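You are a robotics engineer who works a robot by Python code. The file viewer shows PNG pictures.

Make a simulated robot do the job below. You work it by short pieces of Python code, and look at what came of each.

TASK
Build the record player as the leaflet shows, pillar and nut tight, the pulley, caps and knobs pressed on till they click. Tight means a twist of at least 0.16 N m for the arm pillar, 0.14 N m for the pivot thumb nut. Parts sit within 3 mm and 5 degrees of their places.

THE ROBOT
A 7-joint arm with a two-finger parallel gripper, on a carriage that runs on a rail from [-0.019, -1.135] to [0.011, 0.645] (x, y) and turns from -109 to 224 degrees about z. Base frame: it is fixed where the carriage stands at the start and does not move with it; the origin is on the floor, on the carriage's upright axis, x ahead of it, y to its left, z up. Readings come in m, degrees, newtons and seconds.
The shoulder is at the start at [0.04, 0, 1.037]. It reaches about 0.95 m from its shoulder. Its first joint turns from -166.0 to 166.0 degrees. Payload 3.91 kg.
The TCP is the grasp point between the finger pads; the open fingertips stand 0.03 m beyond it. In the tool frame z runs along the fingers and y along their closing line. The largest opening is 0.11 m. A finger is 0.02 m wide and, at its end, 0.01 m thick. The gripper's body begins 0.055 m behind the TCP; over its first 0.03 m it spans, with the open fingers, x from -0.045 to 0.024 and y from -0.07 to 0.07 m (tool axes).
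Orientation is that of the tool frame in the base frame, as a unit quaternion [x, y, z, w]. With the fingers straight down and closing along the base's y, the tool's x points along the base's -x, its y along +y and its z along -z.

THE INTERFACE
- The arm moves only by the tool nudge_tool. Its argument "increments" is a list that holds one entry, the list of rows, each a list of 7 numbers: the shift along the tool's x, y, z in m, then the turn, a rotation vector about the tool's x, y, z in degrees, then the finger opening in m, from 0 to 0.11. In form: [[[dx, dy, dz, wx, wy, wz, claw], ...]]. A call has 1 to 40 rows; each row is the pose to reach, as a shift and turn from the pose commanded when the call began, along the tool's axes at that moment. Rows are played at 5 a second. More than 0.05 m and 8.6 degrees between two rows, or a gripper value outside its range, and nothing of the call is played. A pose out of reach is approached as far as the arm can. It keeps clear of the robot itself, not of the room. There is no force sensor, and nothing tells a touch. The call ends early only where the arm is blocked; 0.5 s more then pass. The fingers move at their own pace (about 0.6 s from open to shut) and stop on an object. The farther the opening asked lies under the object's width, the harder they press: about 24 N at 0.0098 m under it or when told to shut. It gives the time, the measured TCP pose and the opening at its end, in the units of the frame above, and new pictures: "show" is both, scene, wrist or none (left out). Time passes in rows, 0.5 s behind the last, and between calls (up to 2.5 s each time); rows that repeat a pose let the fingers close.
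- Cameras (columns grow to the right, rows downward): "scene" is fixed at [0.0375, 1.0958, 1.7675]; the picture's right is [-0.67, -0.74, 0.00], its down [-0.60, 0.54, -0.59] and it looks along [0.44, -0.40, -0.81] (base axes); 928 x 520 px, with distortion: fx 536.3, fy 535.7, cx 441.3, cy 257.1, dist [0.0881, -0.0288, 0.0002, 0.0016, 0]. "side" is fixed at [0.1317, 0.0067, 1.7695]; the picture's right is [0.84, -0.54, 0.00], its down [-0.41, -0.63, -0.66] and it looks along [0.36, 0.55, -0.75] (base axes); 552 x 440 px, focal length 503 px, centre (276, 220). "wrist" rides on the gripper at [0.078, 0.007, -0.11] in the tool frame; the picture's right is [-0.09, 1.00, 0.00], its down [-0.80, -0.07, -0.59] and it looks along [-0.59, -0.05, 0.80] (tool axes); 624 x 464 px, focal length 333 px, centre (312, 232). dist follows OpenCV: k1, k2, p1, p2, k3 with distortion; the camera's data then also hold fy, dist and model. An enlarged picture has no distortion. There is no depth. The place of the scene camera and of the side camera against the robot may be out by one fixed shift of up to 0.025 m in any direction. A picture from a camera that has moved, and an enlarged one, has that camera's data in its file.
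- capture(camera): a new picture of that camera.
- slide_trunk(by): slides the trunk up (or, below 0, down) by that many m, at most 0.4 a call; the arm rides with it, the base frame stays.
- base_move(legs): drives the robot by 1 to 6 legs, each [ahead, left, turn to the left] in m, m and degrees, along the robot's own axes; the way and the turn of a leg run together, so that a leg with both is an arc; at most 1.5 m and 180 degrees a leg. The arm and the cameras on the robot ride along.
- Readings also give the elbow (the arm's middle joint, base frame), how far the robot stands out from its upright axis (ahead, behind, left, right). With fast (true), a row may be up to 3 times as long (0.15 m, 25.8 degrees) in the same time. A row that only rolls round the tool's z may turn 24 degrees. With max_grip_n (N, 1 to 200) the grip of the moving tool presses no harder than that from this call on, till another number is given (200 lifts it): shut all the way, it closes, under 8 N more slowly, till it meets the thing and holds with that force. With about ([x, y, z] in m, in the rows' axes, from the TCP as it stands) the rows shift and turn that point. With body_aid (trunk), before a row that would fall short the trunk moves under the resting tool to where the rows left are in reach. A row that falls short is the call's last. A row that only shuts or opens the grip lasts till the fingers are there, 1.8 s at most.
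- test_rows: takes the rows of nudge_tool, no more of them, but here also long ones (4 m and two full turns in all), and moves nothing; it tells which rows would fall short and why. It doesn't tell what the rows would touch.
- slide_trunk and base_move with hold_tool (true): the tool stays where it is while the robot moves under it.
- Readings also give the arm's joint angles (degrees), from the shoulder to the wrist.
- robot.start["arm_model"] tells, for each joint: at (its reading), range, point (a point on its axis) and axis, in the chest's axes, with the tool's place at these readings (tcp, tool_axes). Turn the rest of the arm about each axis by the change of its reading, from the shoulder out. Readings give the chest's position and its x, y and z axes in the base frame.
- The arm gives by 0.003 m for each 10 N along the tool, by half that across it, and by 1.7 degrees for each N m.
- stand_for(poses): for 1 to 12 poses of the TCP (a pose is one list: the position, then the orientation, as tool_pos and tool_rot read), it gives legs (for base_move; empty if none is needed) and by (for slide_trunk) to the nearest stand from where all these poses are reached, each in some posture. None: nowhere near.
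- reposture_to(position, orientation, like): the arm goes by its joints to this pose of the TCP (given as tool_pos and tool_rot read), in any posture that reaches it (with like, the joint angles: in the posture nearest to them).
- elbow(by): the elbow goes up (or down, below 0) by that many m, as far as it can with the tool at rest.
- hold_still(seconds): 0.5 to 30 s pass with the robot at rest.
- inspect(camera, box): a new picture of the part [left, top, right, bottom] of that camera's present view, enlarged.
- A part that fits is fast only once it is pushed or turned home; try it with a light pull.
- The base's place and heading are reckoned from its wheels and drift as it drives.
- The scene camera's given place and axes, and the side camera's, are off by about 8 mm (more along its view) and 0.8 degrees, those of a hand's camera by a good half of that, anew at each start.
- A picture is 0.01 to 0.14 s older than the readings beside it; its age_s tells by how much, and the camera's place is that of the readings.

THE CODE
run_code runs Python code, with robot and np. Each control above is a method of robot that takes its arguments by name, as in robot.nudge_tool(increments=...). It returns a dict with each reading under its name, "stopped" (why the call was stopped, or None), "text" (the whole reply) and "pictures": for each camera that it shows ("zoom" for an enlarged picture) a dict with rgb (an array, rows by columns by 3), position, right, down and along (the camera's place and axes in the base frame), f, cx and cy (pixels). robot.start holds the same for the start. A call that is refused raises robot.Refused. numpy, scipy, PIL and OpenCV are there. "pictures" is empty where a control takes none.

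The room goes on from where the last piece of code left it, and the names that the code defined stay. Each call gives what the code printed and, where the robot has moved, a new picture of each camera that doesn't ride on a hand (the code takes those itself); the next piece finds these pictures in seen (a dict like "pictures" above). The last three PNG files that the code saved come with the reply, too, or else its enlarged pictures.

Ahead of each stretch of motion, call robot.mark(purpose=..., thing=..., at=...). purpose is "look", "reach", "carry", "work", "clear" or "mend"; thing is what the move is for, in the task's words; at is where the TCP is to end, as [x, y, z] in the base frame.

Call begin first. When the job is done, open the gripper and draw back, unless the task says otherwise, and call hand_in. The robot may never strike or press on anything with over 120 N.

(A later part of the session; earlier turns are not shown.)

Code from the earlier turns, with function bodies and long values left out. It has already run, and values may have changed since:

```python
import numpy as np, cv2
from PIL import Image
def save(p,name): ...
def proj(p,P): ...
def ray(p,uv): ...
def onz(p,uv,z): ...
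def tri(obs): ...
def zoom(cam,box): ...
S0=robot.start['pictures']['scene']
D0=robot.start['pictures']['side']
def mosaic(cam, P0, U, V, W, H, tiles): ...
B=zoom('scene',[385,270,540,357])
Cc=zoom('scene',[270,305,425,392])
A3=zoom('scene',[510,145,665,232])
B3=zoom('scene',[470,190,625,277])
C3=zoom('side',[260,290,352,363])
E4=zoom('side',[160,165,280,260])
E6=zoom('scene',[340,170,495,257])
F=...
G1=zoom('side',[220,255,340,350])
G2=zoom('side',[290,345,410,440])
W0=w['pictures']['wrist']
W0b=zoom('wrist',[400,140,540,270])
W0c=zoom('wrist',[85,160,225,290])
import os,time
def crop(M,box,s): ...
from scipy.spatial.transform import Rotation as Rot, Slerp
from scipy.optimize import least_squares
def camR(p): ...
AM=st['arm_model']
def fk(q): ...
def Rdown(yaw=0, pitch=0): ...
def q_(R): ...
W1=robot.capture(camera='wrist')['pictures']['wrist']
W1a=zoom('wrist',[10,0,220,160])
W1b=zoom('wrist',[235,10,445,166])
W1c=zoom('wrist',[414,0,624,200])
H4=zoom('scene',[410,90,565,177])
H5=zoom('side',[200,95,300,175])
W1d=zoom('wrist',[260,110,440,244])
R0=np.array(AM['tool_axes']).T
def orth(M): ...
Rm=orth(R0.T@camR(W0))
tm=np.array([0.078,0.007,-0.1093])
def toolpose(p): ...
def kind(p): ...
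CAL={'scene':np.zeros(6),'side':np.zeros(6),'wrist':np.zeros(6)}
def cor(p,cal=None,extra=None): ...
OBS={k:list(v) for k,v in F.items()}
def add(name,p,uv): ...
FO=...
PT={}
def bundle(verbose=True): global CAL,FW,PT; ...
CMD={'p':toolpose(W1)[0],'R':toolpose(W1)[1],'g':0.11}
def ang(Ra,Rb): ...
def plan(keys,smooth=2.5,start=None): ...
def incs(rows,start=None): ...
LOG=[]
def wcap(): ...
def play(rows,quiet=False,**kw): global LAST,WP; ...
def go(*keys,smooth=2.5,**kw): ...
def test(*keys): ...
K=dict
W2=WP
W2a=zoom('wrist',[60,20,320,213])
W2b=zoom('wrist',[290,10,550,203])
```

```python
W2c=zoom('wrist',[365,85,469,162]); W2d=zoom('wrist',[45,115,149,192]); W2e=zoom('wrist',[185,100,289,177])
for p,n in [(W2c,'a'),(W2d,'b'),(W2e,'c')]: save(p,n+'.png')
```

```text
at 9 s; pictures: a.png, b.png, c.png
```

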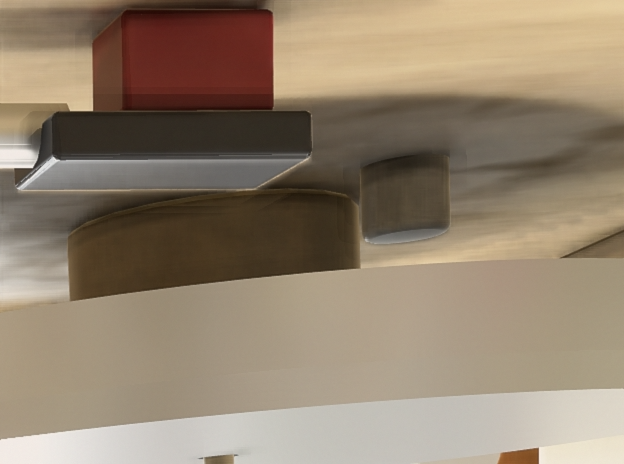

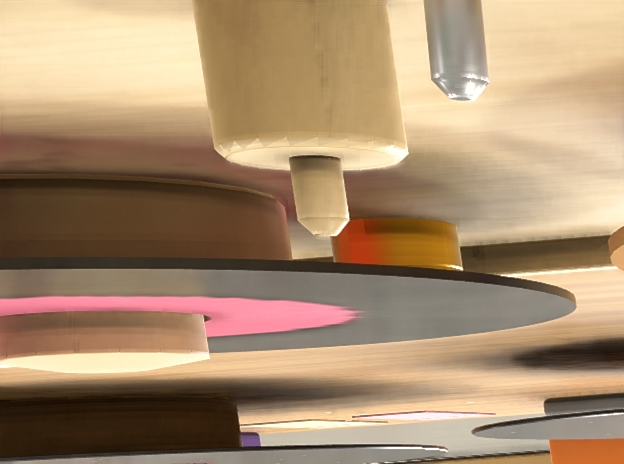

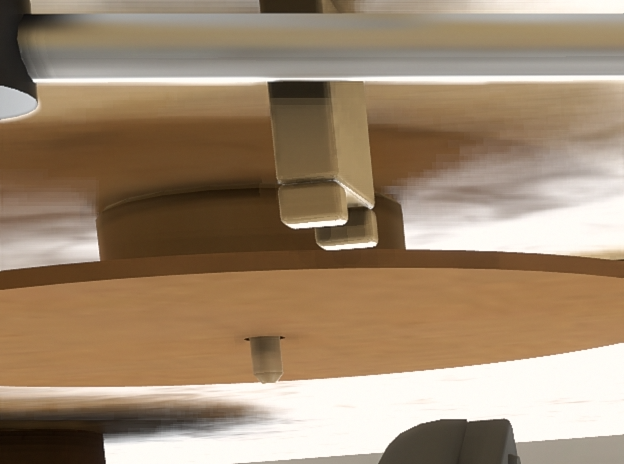

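```python
add('hub',W2a,(273,231.5)); add('cw_pin',W2d,(465,95)); add('post',W2d,(324,234)); add('mat',W2e,(265,339)); add('platter',W2c,(218,457)); add('gold',W2b,(431,107)); add('green',W2b,(562,126)); add('orange',W2a,(569,173))
bundle()
def show(p,pts,name,s=1):
    im=np.ascontiguousarray(p['rgb']).copy()
    if s!=1: im=cv2.resize(im,None,fx=s,fy=s,interpolation=cv2.INTER_CUBIC)
    for P,c in pts:
        for u,v in proj(cor(p),P):
            if abs(u)<5000 and abs(v)<5000: cv2.circle(im,(int(round((u+.5)*s*16-8)),int(round((v+.5)*s*16-8))),12,c,-1,cv2.LINE_AA,4)
    Image.fromarray(im).save(name)
def circ(c,r,n=36,R=np.eye(3)):
    a=np.linspace(0,2*np.pi,n,endpoint=False); return np.array(c)+np.stack([r*np.cos(a),r*np.sin(a),0*a],1)@R.T
for zf in (0.798,0.80,0.802,0.804,0.806):
    print(zf,'orange base',onz(cor(W2a),(562,69),zf),'gold base',onz(cor(W2b),(445,32),zf),'cap',onz(cor(W2c),(408,155),zf),'nut',onz(cor(W2d),(395,219),zf),'stand',onz(cor(W2c),(214,193),zf))
```

```text
cal [[ 0.0012  0.0016  0.0244 -0.013  -0.0015 -0.0084]
 [ 0.0008  0.0127  0.0038 -0.0101  0.0054  0.0069]
 [-0.0004  0.0016 -0.0034 -0.011   0.0071  0.0021]] [0.0095 0.0005] rms 0.43842946805163996 finger 3.5910258290208503 pic corr max [0.     0.     0.0001 0.0002 0.0004 0.0003]
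spindle_tip [0.4834 0.3802 0.9111] sd [1.4 1.  1. ] maxres 0.3 3
spindle_base [0.4831 0.3798 0.847 ] sd [1.6 1.1 1.1] maxres 0.4 2
idler_tip [0.4386 0.3808 0.8762] sd [1.5 1.1 1.1] maxres 0.4 3
motor_tip [0.4141 0.3809 0.869 ] sd [1.6 1.1 1.1] maxres 0.5 3
blue [0.4657 0.5558 0.8135] sd [1.5 0.8 1. ] maxres 0.5 3
gray [0.4686 0.6848 0.8298] sd [1.3 0.6 0.9] maxres 0.5 3
red [0.3916 0.7686 0.8297] sd [1.3 0.6 1. ] maxres 0.2 2
yellow [0.3892 0.8552 0.8138] sd [1.3 0.6 1. ] maxres 0.3 2
orange [0.4473 0.9434 0.8233] sd [1.2 0.5 0.5] maxres 0.8 3
hub [0.5013 0.8503 0.817 ] sd [1.2 0.5 0.6] maxres 0.9 4
gold [0.4426 1.0352 0.8139] sd [1.3 0.6 0.5] maxres 1.1 3
green [0.4069 1.0419 0.8313] sd [1.2 0.6 0.5] maxres 2.0 3
pink [0.5165 1.1309 0.8197] sd [1.4 0.8 1.4] maxres 1.0 2
pillar_tip [0.45   1.1412 0.8696] sd [1.3 0.8 1.2] maxres 0.0 2
platter [0.6695 1.0503 0.8506] sd [1.2 0.8 1. ] maxres 0.7 4
mat [0.665  0.8429 0.8286] sd [1.2 0.7 1. ] maxres 0.9 3
recpeg [0.6594 0.6357 0.8359] sd [1.3 0.9 1.1] maxres 0.5 3
teal [0.5668 0.5964 0.8211] sd [1.4 0.8 1. ] maxres 0.6 3
purple [0.7011 0.755  0.8187] sd [1.3 0.8 1.2] maxres 0.5 3
traycorner [0.3572 0.535  0.8104] sd [1.6 0.9 1.1] maxres 0.7 2
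stud [0.5414 0.2191 0.859 ] sd [1.8 1.5 1.3] maxres 0.8 3
lamp_pin [0.5742 0.4746 0.8585] sd [1.4 1.  1. ] maxres 0.8 3
speed_pin [0.3714 0.472  0.859 ] sd [1.5 0.9 1.1] maxres 0.5 2
vol_pin [0.3672 0.2815 0.8584] sd [1.8 1.3 1.4] maxres 0.0 2
tab_rest [0.4266 0.2197 0.8604] sd [1.9 1.4 1.5] maxres 0.1 2
tab_cue [0.486  0.1881 0.8607] sd [2.  1.5 1.6] maxres 0.2 2
cw_pin [0.4955 0.8143 0.825 ] sd [1.1 0.5 0.6] maxres 0.6 4
post [0.525  0.7751 0.8349] sd [1.1 0.6 0.7] maxres 1.1 4
traycorner2 [0.7639 0.5244 0.81  ] sd [2.3 1.5 2.6] maxres 0.3 2
0.798 orange base [0.454  0.9433 0.798 ] gold base [0.4446 1.0393 0.798 ] cap [0.6552 1.0855 0.798 ] nut [0.7413 0.6503 0.798 ] stand [0.6755 1.0534 0.798 ]
0.8 orange base [0.4491 0.9436 0.8   ] gold base [0.4399 1.0372 0.8   ] cap [0.6452 1.0822 0.8   ] nut [0.7291 0.6578 0.8   ] stand [0.665 1.051 0.8  ]
0.802 orange base [0.4441 0.9438 0.802 ] gold base [0.4352 1.035  0.802 ] cap [0.6353 1.0789 0.802 ] nut [0.717  0.6654 0.802 ] stand [0.6545 1.0485 0.802 ]
0.804 orange base [0.4392 0.9441 0.804 ] gold base [0.4305 1.0329 0.804 ] cap [0.6253 1.0756 0.804 ] nut [0.7049 0.673  0.804 ] stand [0.644 1.046 0.804]
0.806 orange base [0.4342 0.9444 0.806 ] gold base [0.4257 1.0308 0.806 ] cap [0.6153 1.0723 0.806 ] nut [0.6927 0.6806 0.806 ] stand [0.6335 1.0435 0.806 ]
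at 9 s; pictures: none, as the robot has not moved
```

```python
H6=zoom('side',[50,120,180,224]); H7=zoom('scene',[320,360,520,490])
t,R=toolpose(W2)
def gridpts(xs,ys,zs): return np.array([t+R@np.array([x,y,z]) for x in xs for y in ys for z in zs])
for p,n in [(H6,'a.png'),(H7,'b.png')]:
    show(p,[(gridpts([0],[0],np.arange(-0.22,0.031,0.01)),(255,0,0)),(gridpts([-.024,.024],[-.052,.052],[-.055,-.085,-.115]),(0,0,255)),(gridpts([-.045],[0],[-.055,-.085,-.115,-.135,-.165,-.205]),(0,255,0))],n,s=2 if n=='a.png' else 1)
```

```text
at 9 s; pictures: a.png, b.png
```

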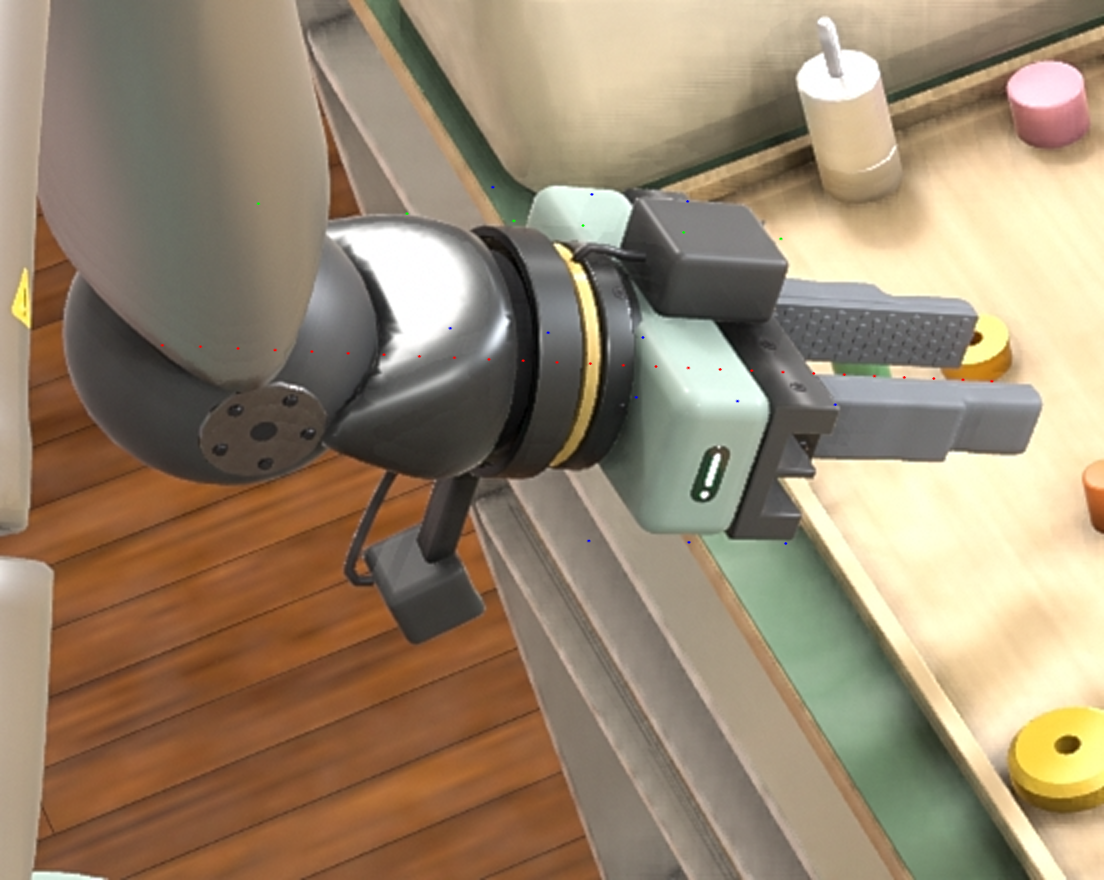

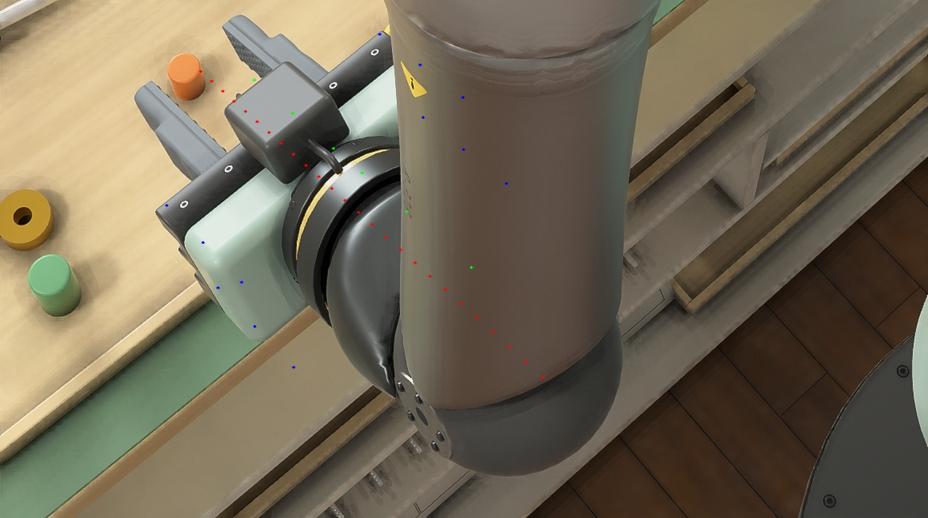

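```python
robot.mark(purpose='reach',thing='motor pulley',at=[0.447,0.943,0.84])
go(K(p=[0.42,0.944,0.895],R=Rdown(0,30),w=6),K(p=[0.4473,0.9434,0.875],R=Rdown(0,0),w=6))
W3=WP; W3a=zoom('wrist',[240,100,390,212]); W3b=zoom('wrist',[400,0,624,200]); W3c=zoom('wrist',[0,100,260,293])
def toolpts(p,pts):
    t,R=toolpose(p); return t+np.array(pts)@R.T
g=LAST['finger_gap']
show(W3a,[(PT['orange'],(255,0,0)),(toolpts(W3,[[sx*.0095,sy*g/2,.03] for sx in(-1,1) for sy in (-1,1)]),(0,255,0))],'a.png')
show(W3b,[(np.array(list(PT.values())),(255,0,0))],'b.png'); show(W3c,[(np.array(list(PT.values())),(255,0,0))],'c.png')
```

```text
t 11.6 cmd [0.4473 0.9434 0.875 ] cam-cmd mm [ 0.2  0.8 -0. ] deg [-0.02 -0.04  0.05] read-cmd [-1.   0.6  0.6] gap 0.0352 q [-12.0, 51.9, 36.9, 104.0, -46.6, 40.6, 75.2]
at 12 s; pictures: scene, side, a.png, b.png, c.png
```

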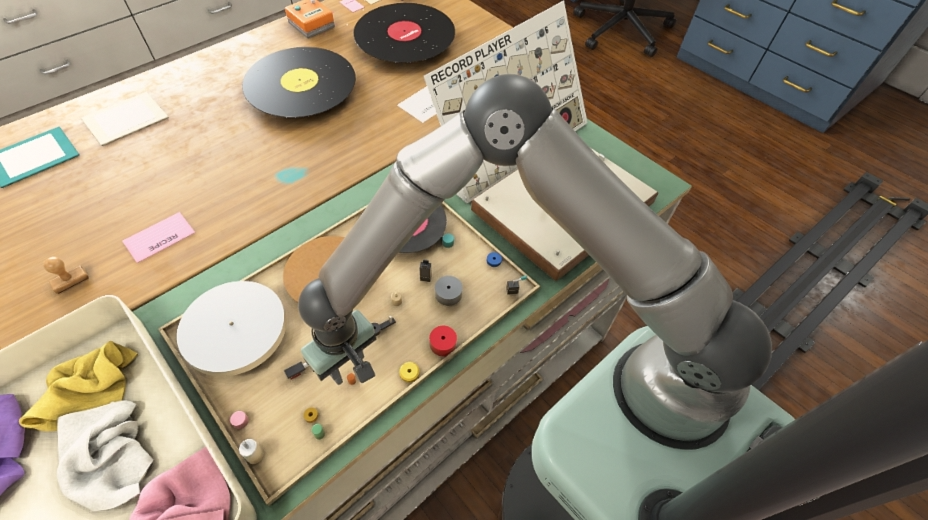

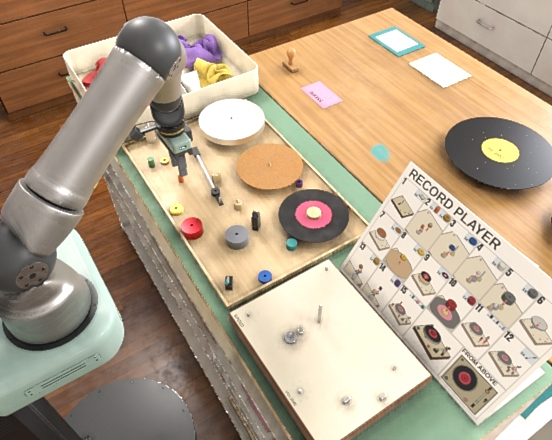

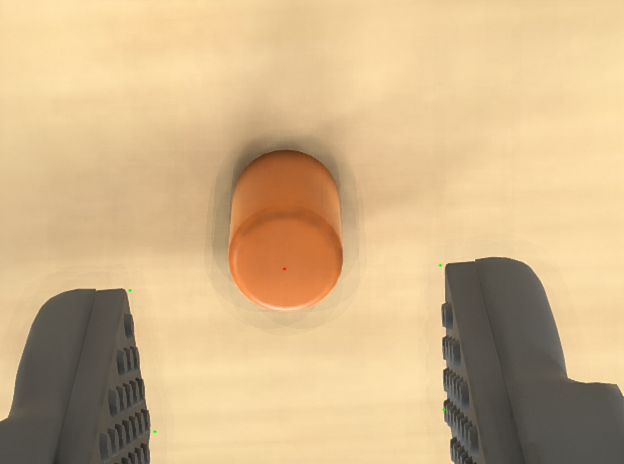

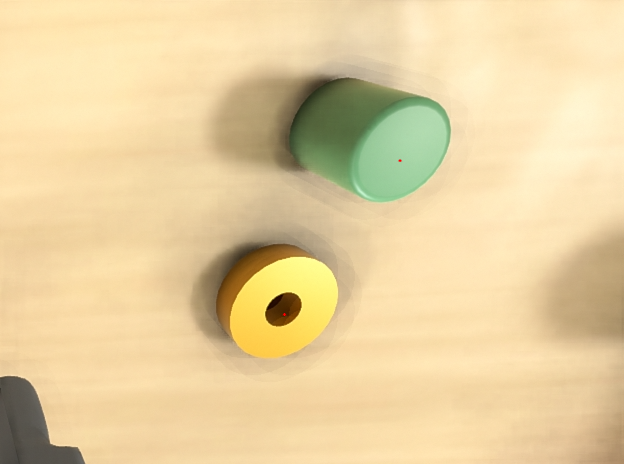

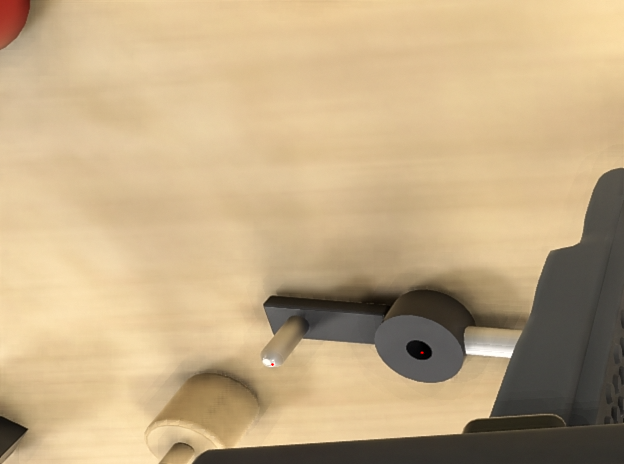

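```python
add('orange',W3a,(286,263)); add('gold',W3b,(283.5,309)); add('green',W3b,(402,150)); add('hub',W3c,(419,350)); add('cw_pin',W3c,(270,362))
bundle(['orange','gold','green','motor_tip','idler_tip','spindle_tip','spindle_base','blue','gray'])
def cyl(c,r,h,R=np.eye(3)): 
    return np.vstack([circ(c,r,36,R),circ(np.array(c)-h*R[:,2],r,36,R)])
show(W3a,[(cyl(PT['orange'],0.007,0.020),(0,0,255))],'a.png')
show(W2a,[(cyl(PT['orange'],0.007,0.020),(0,0,255))],'b.png')
```

```text
cal [[ 0.0018  0.0019  0.0243 -0.0128 -0.0018 -0.01  ]
 [ 0.0025  0.012   0.0038 -0.0107  0.0036  0.0064]
 [-0.0004  0.0019 -0.0037 -0.0098  0.0075  0.0013]] [0.0095 0.0006] rms 0.48180470060736047 finger 4.76644900972417 pic corr max [0.0001 0.0002 0.0003 0.0004 0.0005 0.0003]
spindle_tip [0.4834 0.3802 0.9115] sd [1.  0.8 0.9] maxres 0.3 3
spindle_base [0.4831 0.3797 0.8474] sd [1.2 0.9 1. ] maxres 0.4 2
idler_tip [0.4386 0.3807 0.8766] sd [1.1 0.8 0.9] maxres 0.4 3
motor_tip [0.4141 0.3808 0.8695] sd [1.1 0.8 0.9] maxres 0.6 3
blue [0.4654 0.5558 0.8139] sd [1.  0.6 1. ] maxres 0.5 3
gray [0.4681 0.6847 0.8302] sd [0.8 0.5 0.9] maxres 0.5 3
orange [0.4466 0.9435 0.8236] sd [0.5 0.3 0.5] maxres 1.3 4
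gold [0.4415 1.0349 0.8142] sd [0.6 0.5 0.5] maxres 1.1 4
green [0.4054 1.0415 0.8318] sd [0.5 0.5 0.5] maxres 1.7 4
at 12 s; pictures: a.png, b.png
```

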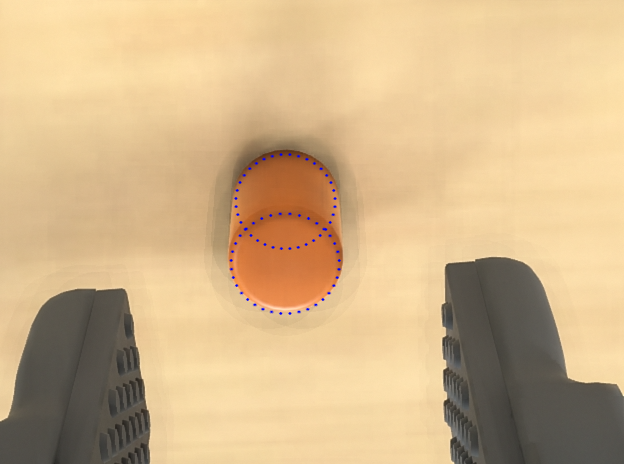

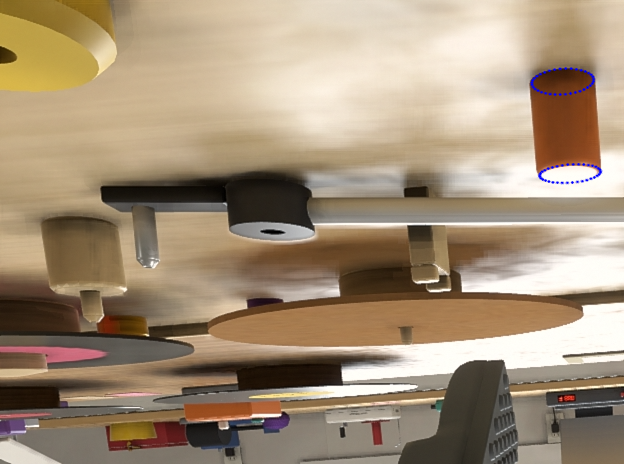

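```python
ZF=0.804
def err():
    return LOG[-1][2]-LOG[-1][0]
def grab(p,R=None,g=0.0,v=0.02,**kw):
    R=CMD['R'] if R is None else R
    rows=plan([K(p=p,R=R,v=v)],smooth=1.5)
    rows+=[(rows[-1][0],R,g)]
    return play(rows,**kw)
grab(np.array([0.4463,0.9435,0.840])-err())
robot.mark(purpose='carry',thing='motor pulley',at=[0.414,0.381,0.89])
go(K(p=[0.4463,0.9435,0.875],v=0.025),K(p=[0.44,0.88,0.945]),K(p=[0.417,0.43,0.955]),K(p=[0.414,0.381,0.92],v=0.03))
W4=WP; W4a=zoom('wrist',[250,110,380,207]); W4b=zoom('wrist',[0,0,624,300])
show(W4a,[(np.array(list(PT.values())),(255,0,0)),(cyl(toolpts(W4,[[0,0,0.016]])[0],.00725,.02),(0,0,255))],'a.png'); show(W4b,[(np.array(list(PT.values())),(255,0,0))],'b.png')
D4=zoom('side',[245,275,337,348]); show(D4,[(np.array(list(PT.values())),(255,0,0)),(cyl(toolpts(W4,[[0,0,0.016]])[0],.00725,.02),(0,0,255))],'c.png')
```

```text
t 13.1 cmd [0.4461 0.9427 0.84  ] cam-cmd mm [-0.4  0.8  1.3] deg [-0.06 -0.13  0.1 ] read-cmd [-2.7  1.3  1.8] gap 0.0142 q [-14.4, 54.9, 33.6, 103.7, -48.8, 37.0, 77.2]
t 17.3 cmd [0.414 0.381 0.92 ] cam-cmd mm [ 1.1  1.6 -1.4] deg [ 0.05 -0.22  0.08] read-cmd [ 1.6  0.9 -0.3] gap 0.0142 q [66.1, 40.1, 40.8, 120.3, -45.6, 36.1, 6.3]
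at 17 s; pictures: scene, side, a.png, b.png, c.png
```

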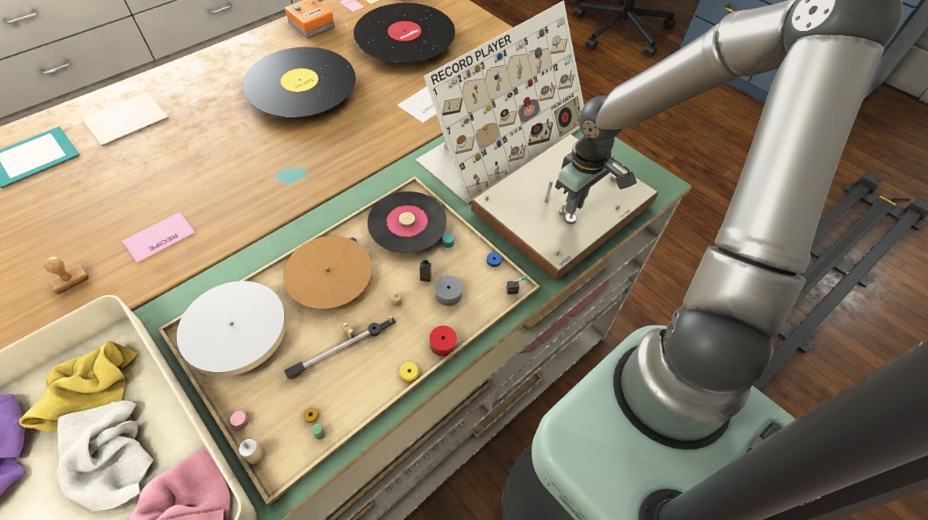

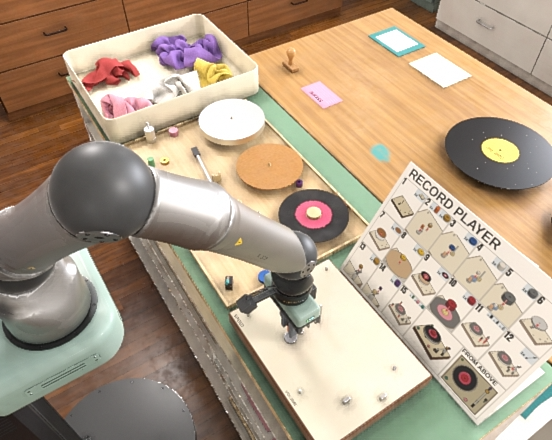

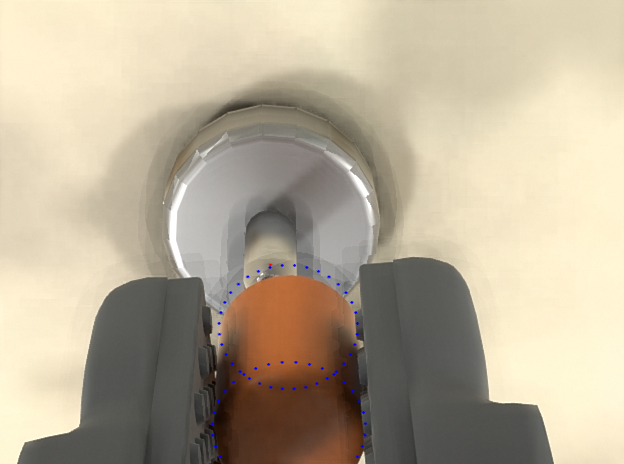

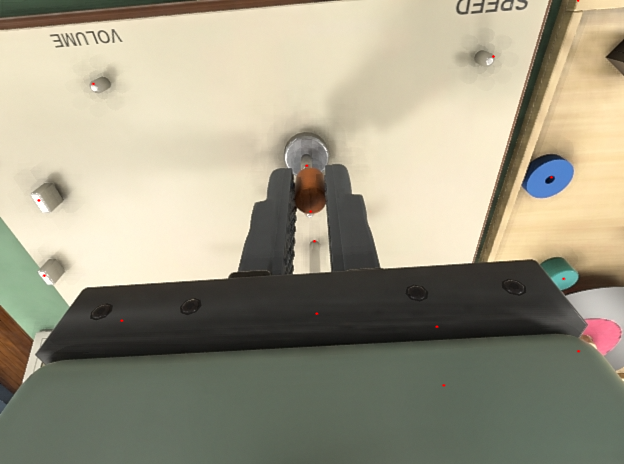

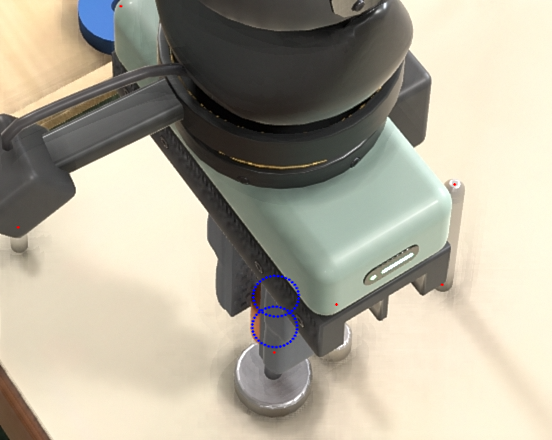

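```python
PK={}
def peek(names,cam='wrist',name='a.png',S=200,cols=4,base=None):
    base=base or (WP if cam=='wrist' else S0 if cam=='scene' else D0)
    h,w=base['rgb'].shape[:2]; bw,bh=w/6,h/6; tiles=[]; PK.clear()
    for k in names:
        u,v=proj(cor(base),PT[k])[0]
        if not(2<u<w-2 and 2<v<h-2): continue
        x0=int(np.clip(u-bw/2,0,w-np.ceil(bw))); y0=int(np.clip(v-bh/2,0,h-np.ceil(bh)))
        z=zoom(cam,[x0,y0,x0+np.ceil(bw),y0+np.ceil(bh)])
        u,v=proj(cor(z),PT[k])[0]; ox,oy=int(round(u))-S//2,int(round(v))-S//2
        im=np.array(Image.fromarray(z['rgb']).crop((ox,oy,ox+S,oy+S)))
        c=S//2
        for a,b in (((c,0),(c,c-30)),((c,c+30),(c,S)),((0,c),(c-30,c)),((c+30,c),(S,c))): cv2.line(im,a,b,(255,0,0),1)
        im[c,c]=(255,0,0); cv2.putText(im,k,(2,12),0,0.45,(0,0,255),1)
        i=len(tiles); PK[k]=(z,ox-(i%cols)*S,oy-(i//cols)*S); tiles.append(im)
    while len(tiles)%cols: tiles.append(np.zeros((S,S,3),np.uint8))
    Image.fromarray(np.vstack([np.hstack(tiles[i:i+cols]) for i in range(0,len(tiles),cols)])).save(name)
def mark_px(**d):
    for k,(u,v) in d.items():
        z,ox,oy=PK[k]; add(k,z,(u+ox,v+oy))
peek(['vol_pin','speed_pin','tab_rest','tab_cue','spindle_tip','idler_tip','blue','motor_tip'])
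```

```text
at 17 s; pictures: a.png
```

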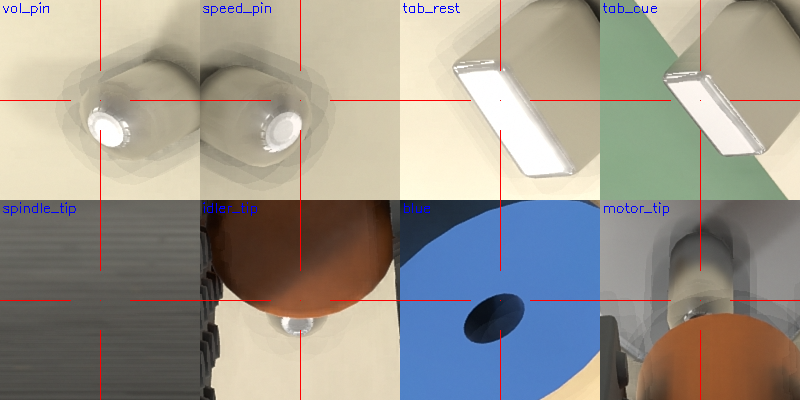

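```python
mark_px(vol_pin=(105,128),speed_pin=(284,130),tab_rest=(512,121),tab_cue=(712,117),idler_tip=(298,324),blue=(494,318))
import inspect as _i
SIG=[.0004,.0008]
def bundle(verbose=True):
    global CAL,PT,FW,EX
    names=[k for k in OBS if len({tuple(np.round(p['position'],3)) for p,_ in OBS[k]})>1]
    X0=[PT[k] if k in PT else tri([(cor(p),uv) for p,uv in OBS[k]])[0] for k in names]
    keys=list(dict.fromkeys(tuple(p['position']) for k in names for p,_ in OBS[k] if kind(p)=='wrist'))
    pre=[]
    for i,k in enumerate(names):
        for p,uv in OBS[k]:
            R=orth(camR(p)); d=R.T@ray(p,uv); kd=kind(p)
            sg=1.0+(p['f']*0.00015/np.linalg.norm(X0[i]-p['position']))
            pre.append((i,['scene','side','wrist'].index(kd),keys.index(tuple(p['position'])) if kd=='wrist' else -1,p['position'],R,d[:2]/d[2],p['f'],sg))
    I,Cm,Kk,Pp,Rr,Nn,Ff,Sg=[np.array([a[j] for a in pre]) for j in range(8)]
    n=len(names); nk=len(keys)
    fpre=[(orth(camR(p)),p['position'],toolpose(wp),sx,y,(lambda d:d[:2]/d[2])(orth(camR(p)).T@ray(p,uv)),p['f'],['scene','side','wrist'].index(kind(p))) for p,wp,sx,y,uv in FO]
    def res(x,full=False):
        c=x[:18].reshape(3,6); fw=x[18:20]; X=x[20:20+3*n].reshape(n,3); E=np.vstack([x[20+3*n:].reshape(nk,6),np.zeros(6)])
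        cc=c[Cm]+E[Kk]
        v=np.einsum('nji,nj->ni',Rr,X[I]-Pp)-cc[:,:3]
        v=Rot.from_rotvec(-cc[:,3:]).apply(v)
        e=(v[:,:2]/v[:,2:]-Nn)*Ff[:,None]
        Rc=Rot.from_rotvec(-c[:,3:]).as_matrix(); ef=[]
        for R,pp,(t,Rt_),sx,y,nn,f,ci in fpre:
            v=Rc[ci]@(R.T@(t+Rt_@np.array([sx*fw[0],y+np.sign(y)*fw[1],0.03])-pp)-c[ci,:3]); ef.append((v[:2]/v[2]-nn)*f)
        ef=np.array(ef)
        if full: return e,ef
        pri=np.concatenate([c[0]/[.015,.015,.015,.012,.012,.012],c[1]/[.015,.015,.015,.012,.012,.012],c[2]/[.004,.004,.004,.007,.007,.007],[(fw[0]-.0095)/.001,fw[1]/.0007],(E[:-1]/([SIG[0]]*3+[SIG[1]]*3)).ravel()])
        return np.concatenate([(e/Sg[:,None]).ravel(),ef.ravel()/3.0,pri])
    x0=np.concatenate([CAL['scene'],CAL['side'],CAL['wrist'],FW,np.ravel(X0),np.zeros(6*nk)])
    s=least_squares(res,x0,x_scale=1e-3,loss='soft_l1',f_scale=2.0,max_nfev=20)
    x=s.x; c=x[:18].reshape(3,6); CAL={'scene':c[0],'side':c[1],'wrist':c[2]}; FW=x[18:20]
    for i,k in enumerate(names): PT[k]=x[20+3*i:23+3*i]
    EX=dict(zip(keys,x[20+3*n:].reshape(nk,6)))
    e,ef=res(x,True)
    sd=np.sqrt(np.diag(np.linalg.inv(s.jac.T@s.jac)))
    print('wrist cal',c[2],'cost',round(s.cost,1),'finger',np.round(np.abs(ef).max(),1),'max pic corr',np.round(np.abs(x[20+3*n:].reshape(nk,6)).max(0)*1000,1))
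    for i,k in enumerate(names):
        if verbose is True or (verbose and k in verbose): print(k,PT[k],'sd',np.round(sd[20+3*i:23+3*i]*1000,1),'maxres',np.round(np.abs(e[I==i]).max(),1),(I==i).sum())
EX={}
def cor(p,cal=None):
    c=(cal or CAL)[kind(p)]+EX.get(tuple(p['position']),0)
    R=orth(camR(p)); q=dict(p); q['position']=p['position']+R@c[:3]
    R=R@Rot.from_rotvec(c[3:]).as_matrix(); q['right'],q['down'],q['along']=R.T
    return q
def truepose(p):
    e=EX.get(tuple(p['position']),np.zeros(6)); R=orth(camR(p)); q=dict(p); q['position']=p['position']+R@e[:3]
    q['right'],q['down'],q['along']=(R@Rot.from_rotvec(e[3:]).as_matrix()).T
    return toolpose(q)
def toolpts(p,pts):
    t,R=truepose(p); return t+np.array(pts)@R.T
for SIG in ([.0001,.0002],[.001,.002],[.0004,.0008]):
    bundle(['motor_tip','idler_tip','spindle_tip'])
    print([np.round((truepose(p)[0]-toolpose(p)[0])*1000,1) for p in (W1,W2,W3,W4)])
show(W4a,[(np.array(list(PT.values())),(255,0,0)),(cyl(toolpts(W4,[[-0.0007,0,0.0155]])[0],.00725,.02),(0,0,255)),(circ([*PT['motor_tip'][:2],0.854],.013),(0,160,0)),(circ([*PT['motor_tip'][:2],0.854],.003,12),(0,160,0))],'a.png',s=1.5)
```

```text
wrist cal [-0.0009  0.0012 -0.0041 -0.0147  0.0106 -0.0018] cost 25.7 finger 7.1 max pic corr [0.1 0.  0.  0.  0.  0. ]
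spindle_tip [0.4854 0.3802 0.9122] sd [0.5 0.5 0.7] maxres 0.3 3
idler_tip [0.4409 0.3805 0.8773] sd [0.5 0.3 0.6] maxres 1.7 4
motor_tip [0.4163 0.3805 0.8699] sd [0.5 0.5 0.8] maxres 0.8 3
[array([0., 0., 0.]), array([-0.,  0.,  0.]), array([ 0.1, -0.1, -0. ]), array([-0.,  0., -0.])]
wrist cal [-0.0006  0.0014 -0.0033 -0.0117  0.0084  0.0008] cost 19.3 finger 4.0 max pic corr [0.2 0.8 0.5 0.9 1.  1. ]
spindle_tip [0.4847 0.38   0.9113] sd [1.1 0.9 1.2] maxres 0.3 3
idler_tip [0.44   0.3805 0.8764] sd [1.1 0.8 1.2] maxres 1.0 4
motor_tip [0.4154 0.3805 0.869 ] sd [1.1 0.9 1.2] maxres 0.5 3
[array([0.2, 0. , 0.4]), array([-0.5, -0. ,  0.1]), array([ 0.7, -0.1,  0. ]), array([-1. ,  0.2, -0.3])]
wrist cal [-0.0008  0.0013 -0.0038 -0.0135  0.0097 -0.0009] cost 22.3 finger 5.5 max pic corr [0.1 0.3 0.3 0.3 0.4 0.5]
spindle_tip [0.4852 0.3801 0.9118] sd [0.7 0.6 0.9] maxres 0.3 3
idler_tip [0.4406 0.3805 0.8769] sd [0.7 0.5 0.8] maxres 1.3 4
motor_tip [0.416  0.3805 0.8695] sd [0.7 0.6 0.9] maxres 0.6 3
[array([0.1, 0.1, 0.2]), array([-0.3, -0. ,  0.1]), array([ 0.4, -0.2, -0.1]), array([-0.3,  0.1, -0.2])]
at 17 s; pictures: a.png
```

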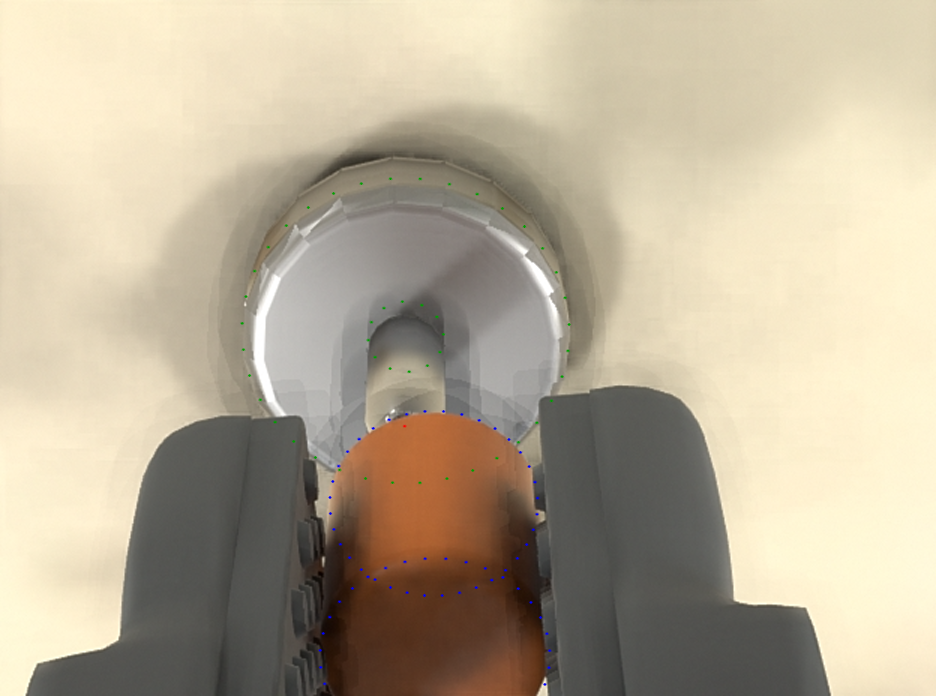

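```python
SIG=[.0003,.0006]
def aim(target_xy,off,z,R=None):
    """commanded TCP so that tool point off lies over target_xy, TCP at height z (with last tracking error)"""
    R=CMD['R'] if R is None else R
    t,Ra=truepose(WP); dR=Ra@CMD['R'].T
    o=dR@R@np.array(off); p=np.array([target_xy[0]-o[0],target_xy[1]-o[1],z])
    return p-(t-CMD['p'])
def where(off):
    return toolpts(WP,[off])[0]
off=[-0.0007,0,0.0355]
go(K(p=aim(PT['motor_tip'],off,0.9065),v=0.008),smooth=1)
print(where(off),PT['motor_tip'])
```

```text
t 18.5 cmd [0.4144 0.3788 0.9081] cam-cmd mm [ 0.8  1.  -1.5] deg [ 0.03 -0.12  0.12] read-cmd [ 0.2  1.7 -0.2] gap 0.0142 q [65.3, 41.4, 39.3, 120.0, -46.8, 35.0, 6.9]
[0.4159 0.3798 0.8711] [0.416  0.3805 0.8695]
at 19 s; pictures: scene, side
```

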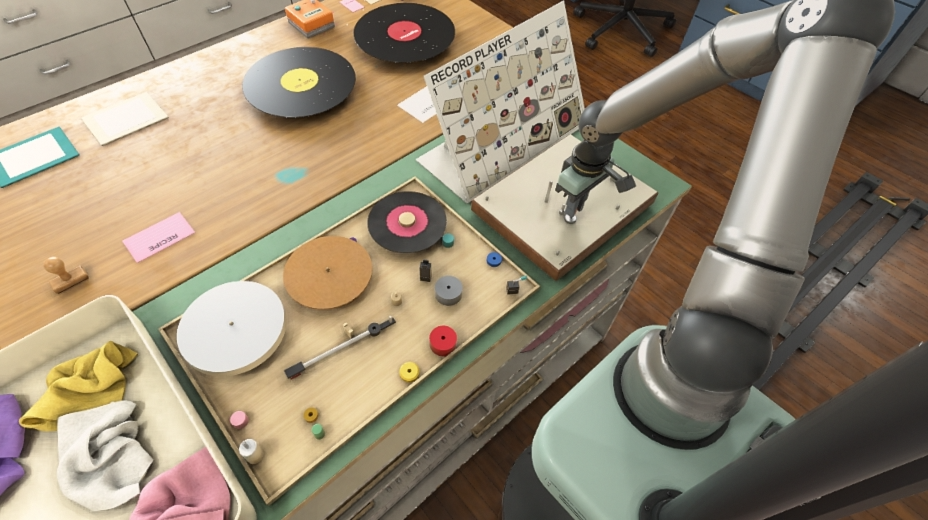

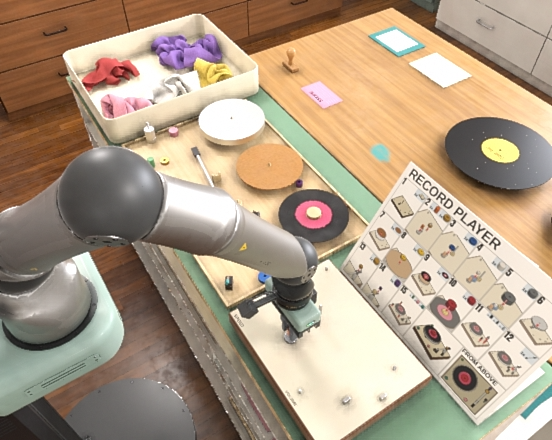

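```python
robot.mark(purpose='work',thing='motor pulley',at=[0.415,0.380,0.891])
go(K(p=[0.4144,0.3793,0.888],v=0.004),smooth=1)
print(where(off))
W5a=zoom('wrist',[250,130,380,227])
show(W5a,[(cyl(toolpts(WP,[[-0.0007,0,0.0155]])[0],.00725,.02),(0,0,255)),(circ([*PT['motor_tip'][:2],0.8565],.013),(0,160,0))],'a.png')
```

```text
t 20.0 cmd [0.4144 0.3793 0.888 ] cam-cmd mm [0.7 2.3 5. ] deg [ 0.04 -0.08  0.09] read-cmd [1.3 1.5 3.5] gap 0.014 q [63.5, 43.0, 37.0, 119.8, -48.4, 33.3, 8.3]
[0.4158 0.3816 0.8575]
at 20 s; pictures: scene, side, a.png
```

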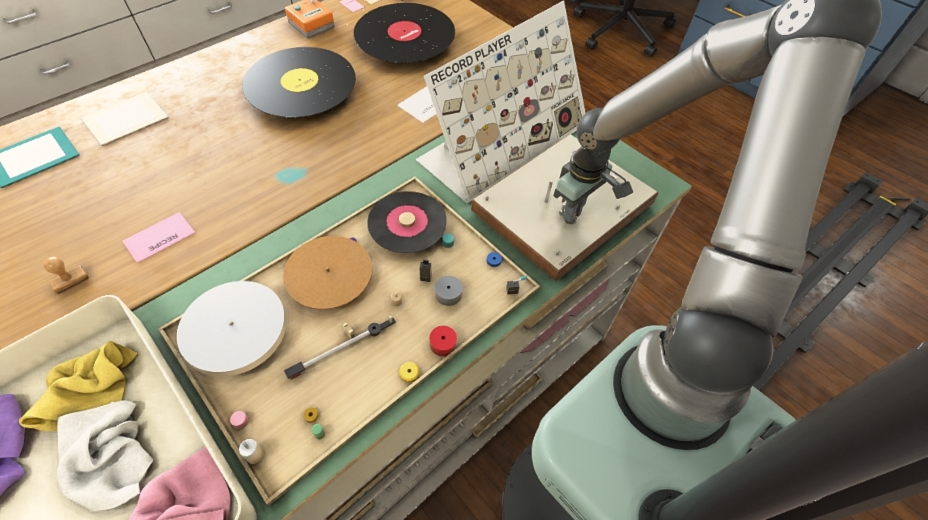

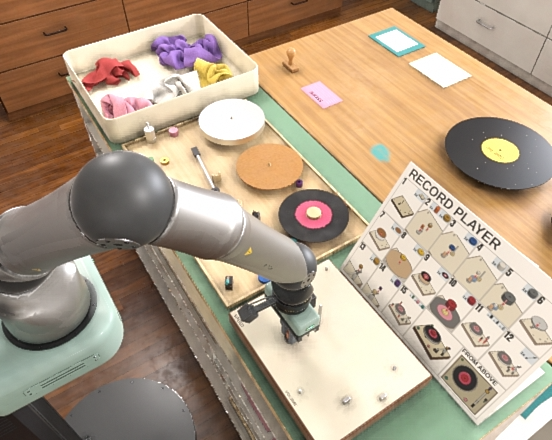

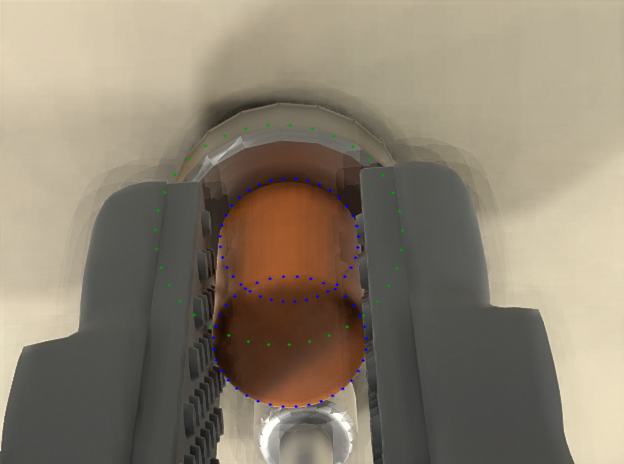

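```python
go(K(p=[0.4144,0.3793,0.8968],v=0.005),smooth=1)
W5b=zoom('wrist',[250,130,380,227])
def side_by_side(ps,name,box=None):
    ims=[p['rgb'] if box is None else p['rgb'][box[1]:box[3],box[0]:box[2]] for p in ps]
    Image.fromarray(np.hstack(ims)).save(name)
side_by_side([W5a,W5b],'a.png',[130,60,450,464])
```

```text
t 21.3 cmd [0.4144 0.3793 0.8968] cam-cmd mm [ 0.8  1.1 -0.2] deg [-0.03 -0.26  0.1 ] read-cmd [ 0.5  1.6 -1.2] gap 0.014 q [64.0, 42.4, 37.5, 120.1, -47.8, 33.5, 7.7]
at 21 s; pictures: scene, side, a.png
```

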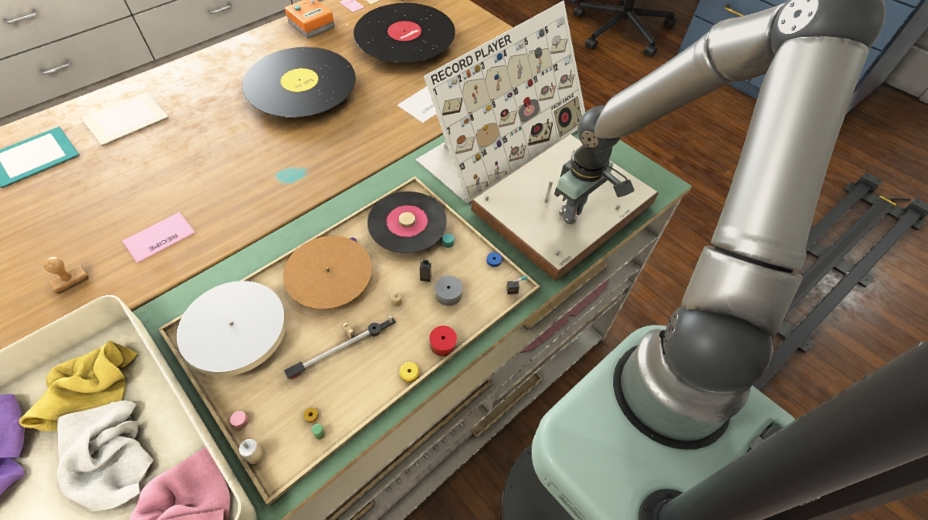

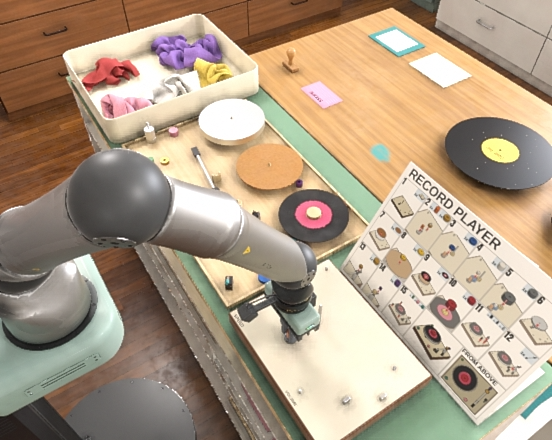

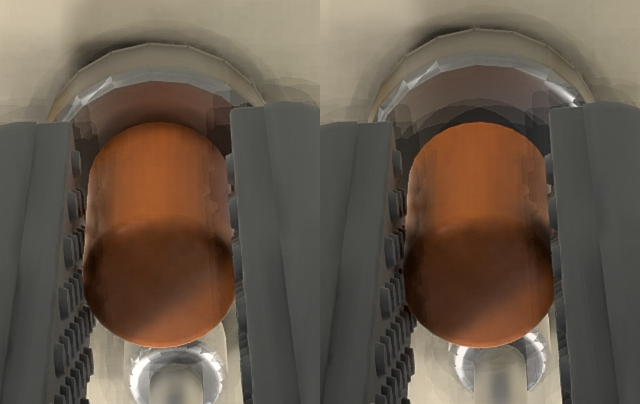

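```python
print(tri([(cor(A3),(370,431)),(cor(C3),(183,286)),(cor(B3),(604,165))]))
mx,my=PT['motor_tip'][:2]
def zr(p,uv,c):
    # height at which ray passes at horizontal distance r (near side) from axis c
    q=cor(p); d=ray(q,uv); o=q['position']; 
    return lambda r: (lambda s:o[2]+d[2]*s)(np.min(np.roots([d[:2]@d[:2],2*d[:2]@(o[:2]-c),(o[:2]-c)@(o[:2]-c)-r*r]).real))
print('shaft foot W4a',zr(W4a,(271,210),np.array([mx,my]))(0.003))
show(A3,[(circ([mx,my,0.8565],.013),(255,0,0)),(circ([mx,my,0.8475],.013),(0,0,255))],'a.png'); Image.open('a.png').crop((290,330,430,490)).resize((560,640),Image.LANCZOS).save('a.png')
S5=zoom('scene',[490,170,645,257]); Image.fromarray(S5['rgb']).crop((380,160,580,340)).resize((711,640),Image.LANCZOS).save('b.png')
D5=zoom('side',[245,290,337,363]); Image.fromarray(D5['rgb']).crop((200,200,380,360)).resize((720,640),Image.LANCZOS).save('c.png')
Image.fromarray(np.hstack([np.array(Image.open(n)) for n in ('a.png','b.png','c.png')])).save('d.png')
for n in 'abc': os.remove(n+'.png')
```

```text
(array([0.416 , 0.3799, 0.8545]), [np.float64(0.00031688139768589954), np.float64(0.00030998679896605304), np.float64(8.547860579779245e-05)])
shaft foot W4a 0.8566372253298661
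at 21 s; pictures: d.png
```

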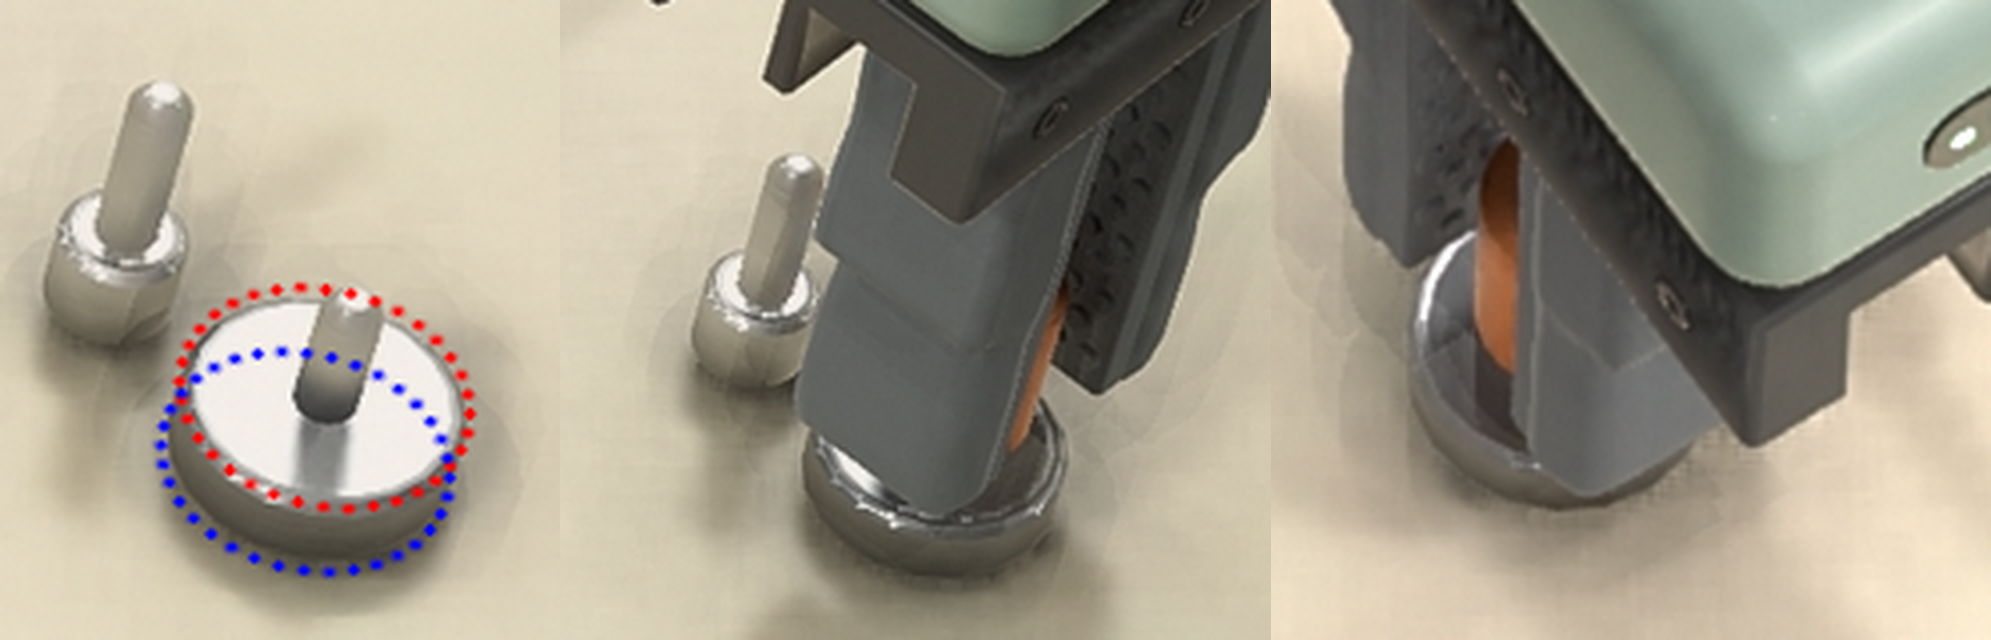

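```python
go(K(p=[0.4144,0.3793,0.9075],v=0.008),K(p=[0.4144,0.3793,0.881],v=0.005),smooth=1)
print(where(off))
W5c=zoom('wrist',[250,130,380,227])
side_by_side([W5a,W5b,W5c],'a.png',[130,60,450,464])
```

```text
t 23.2 cmd [0.4144 0.3793 0.881 ] cam-cmd mm [0.7 1.4 5.7] deg [-0.01 -0.11  0.17] read-cmd [1.1 2.1 6.2] gap 0.0141 q [63.3, 43.7, 36.8, 119.6, -49.2, 33.1, 8.9]
[0.4159 0.3807 0.8512]
at 23 s; pictures: scene, side, a.png
```

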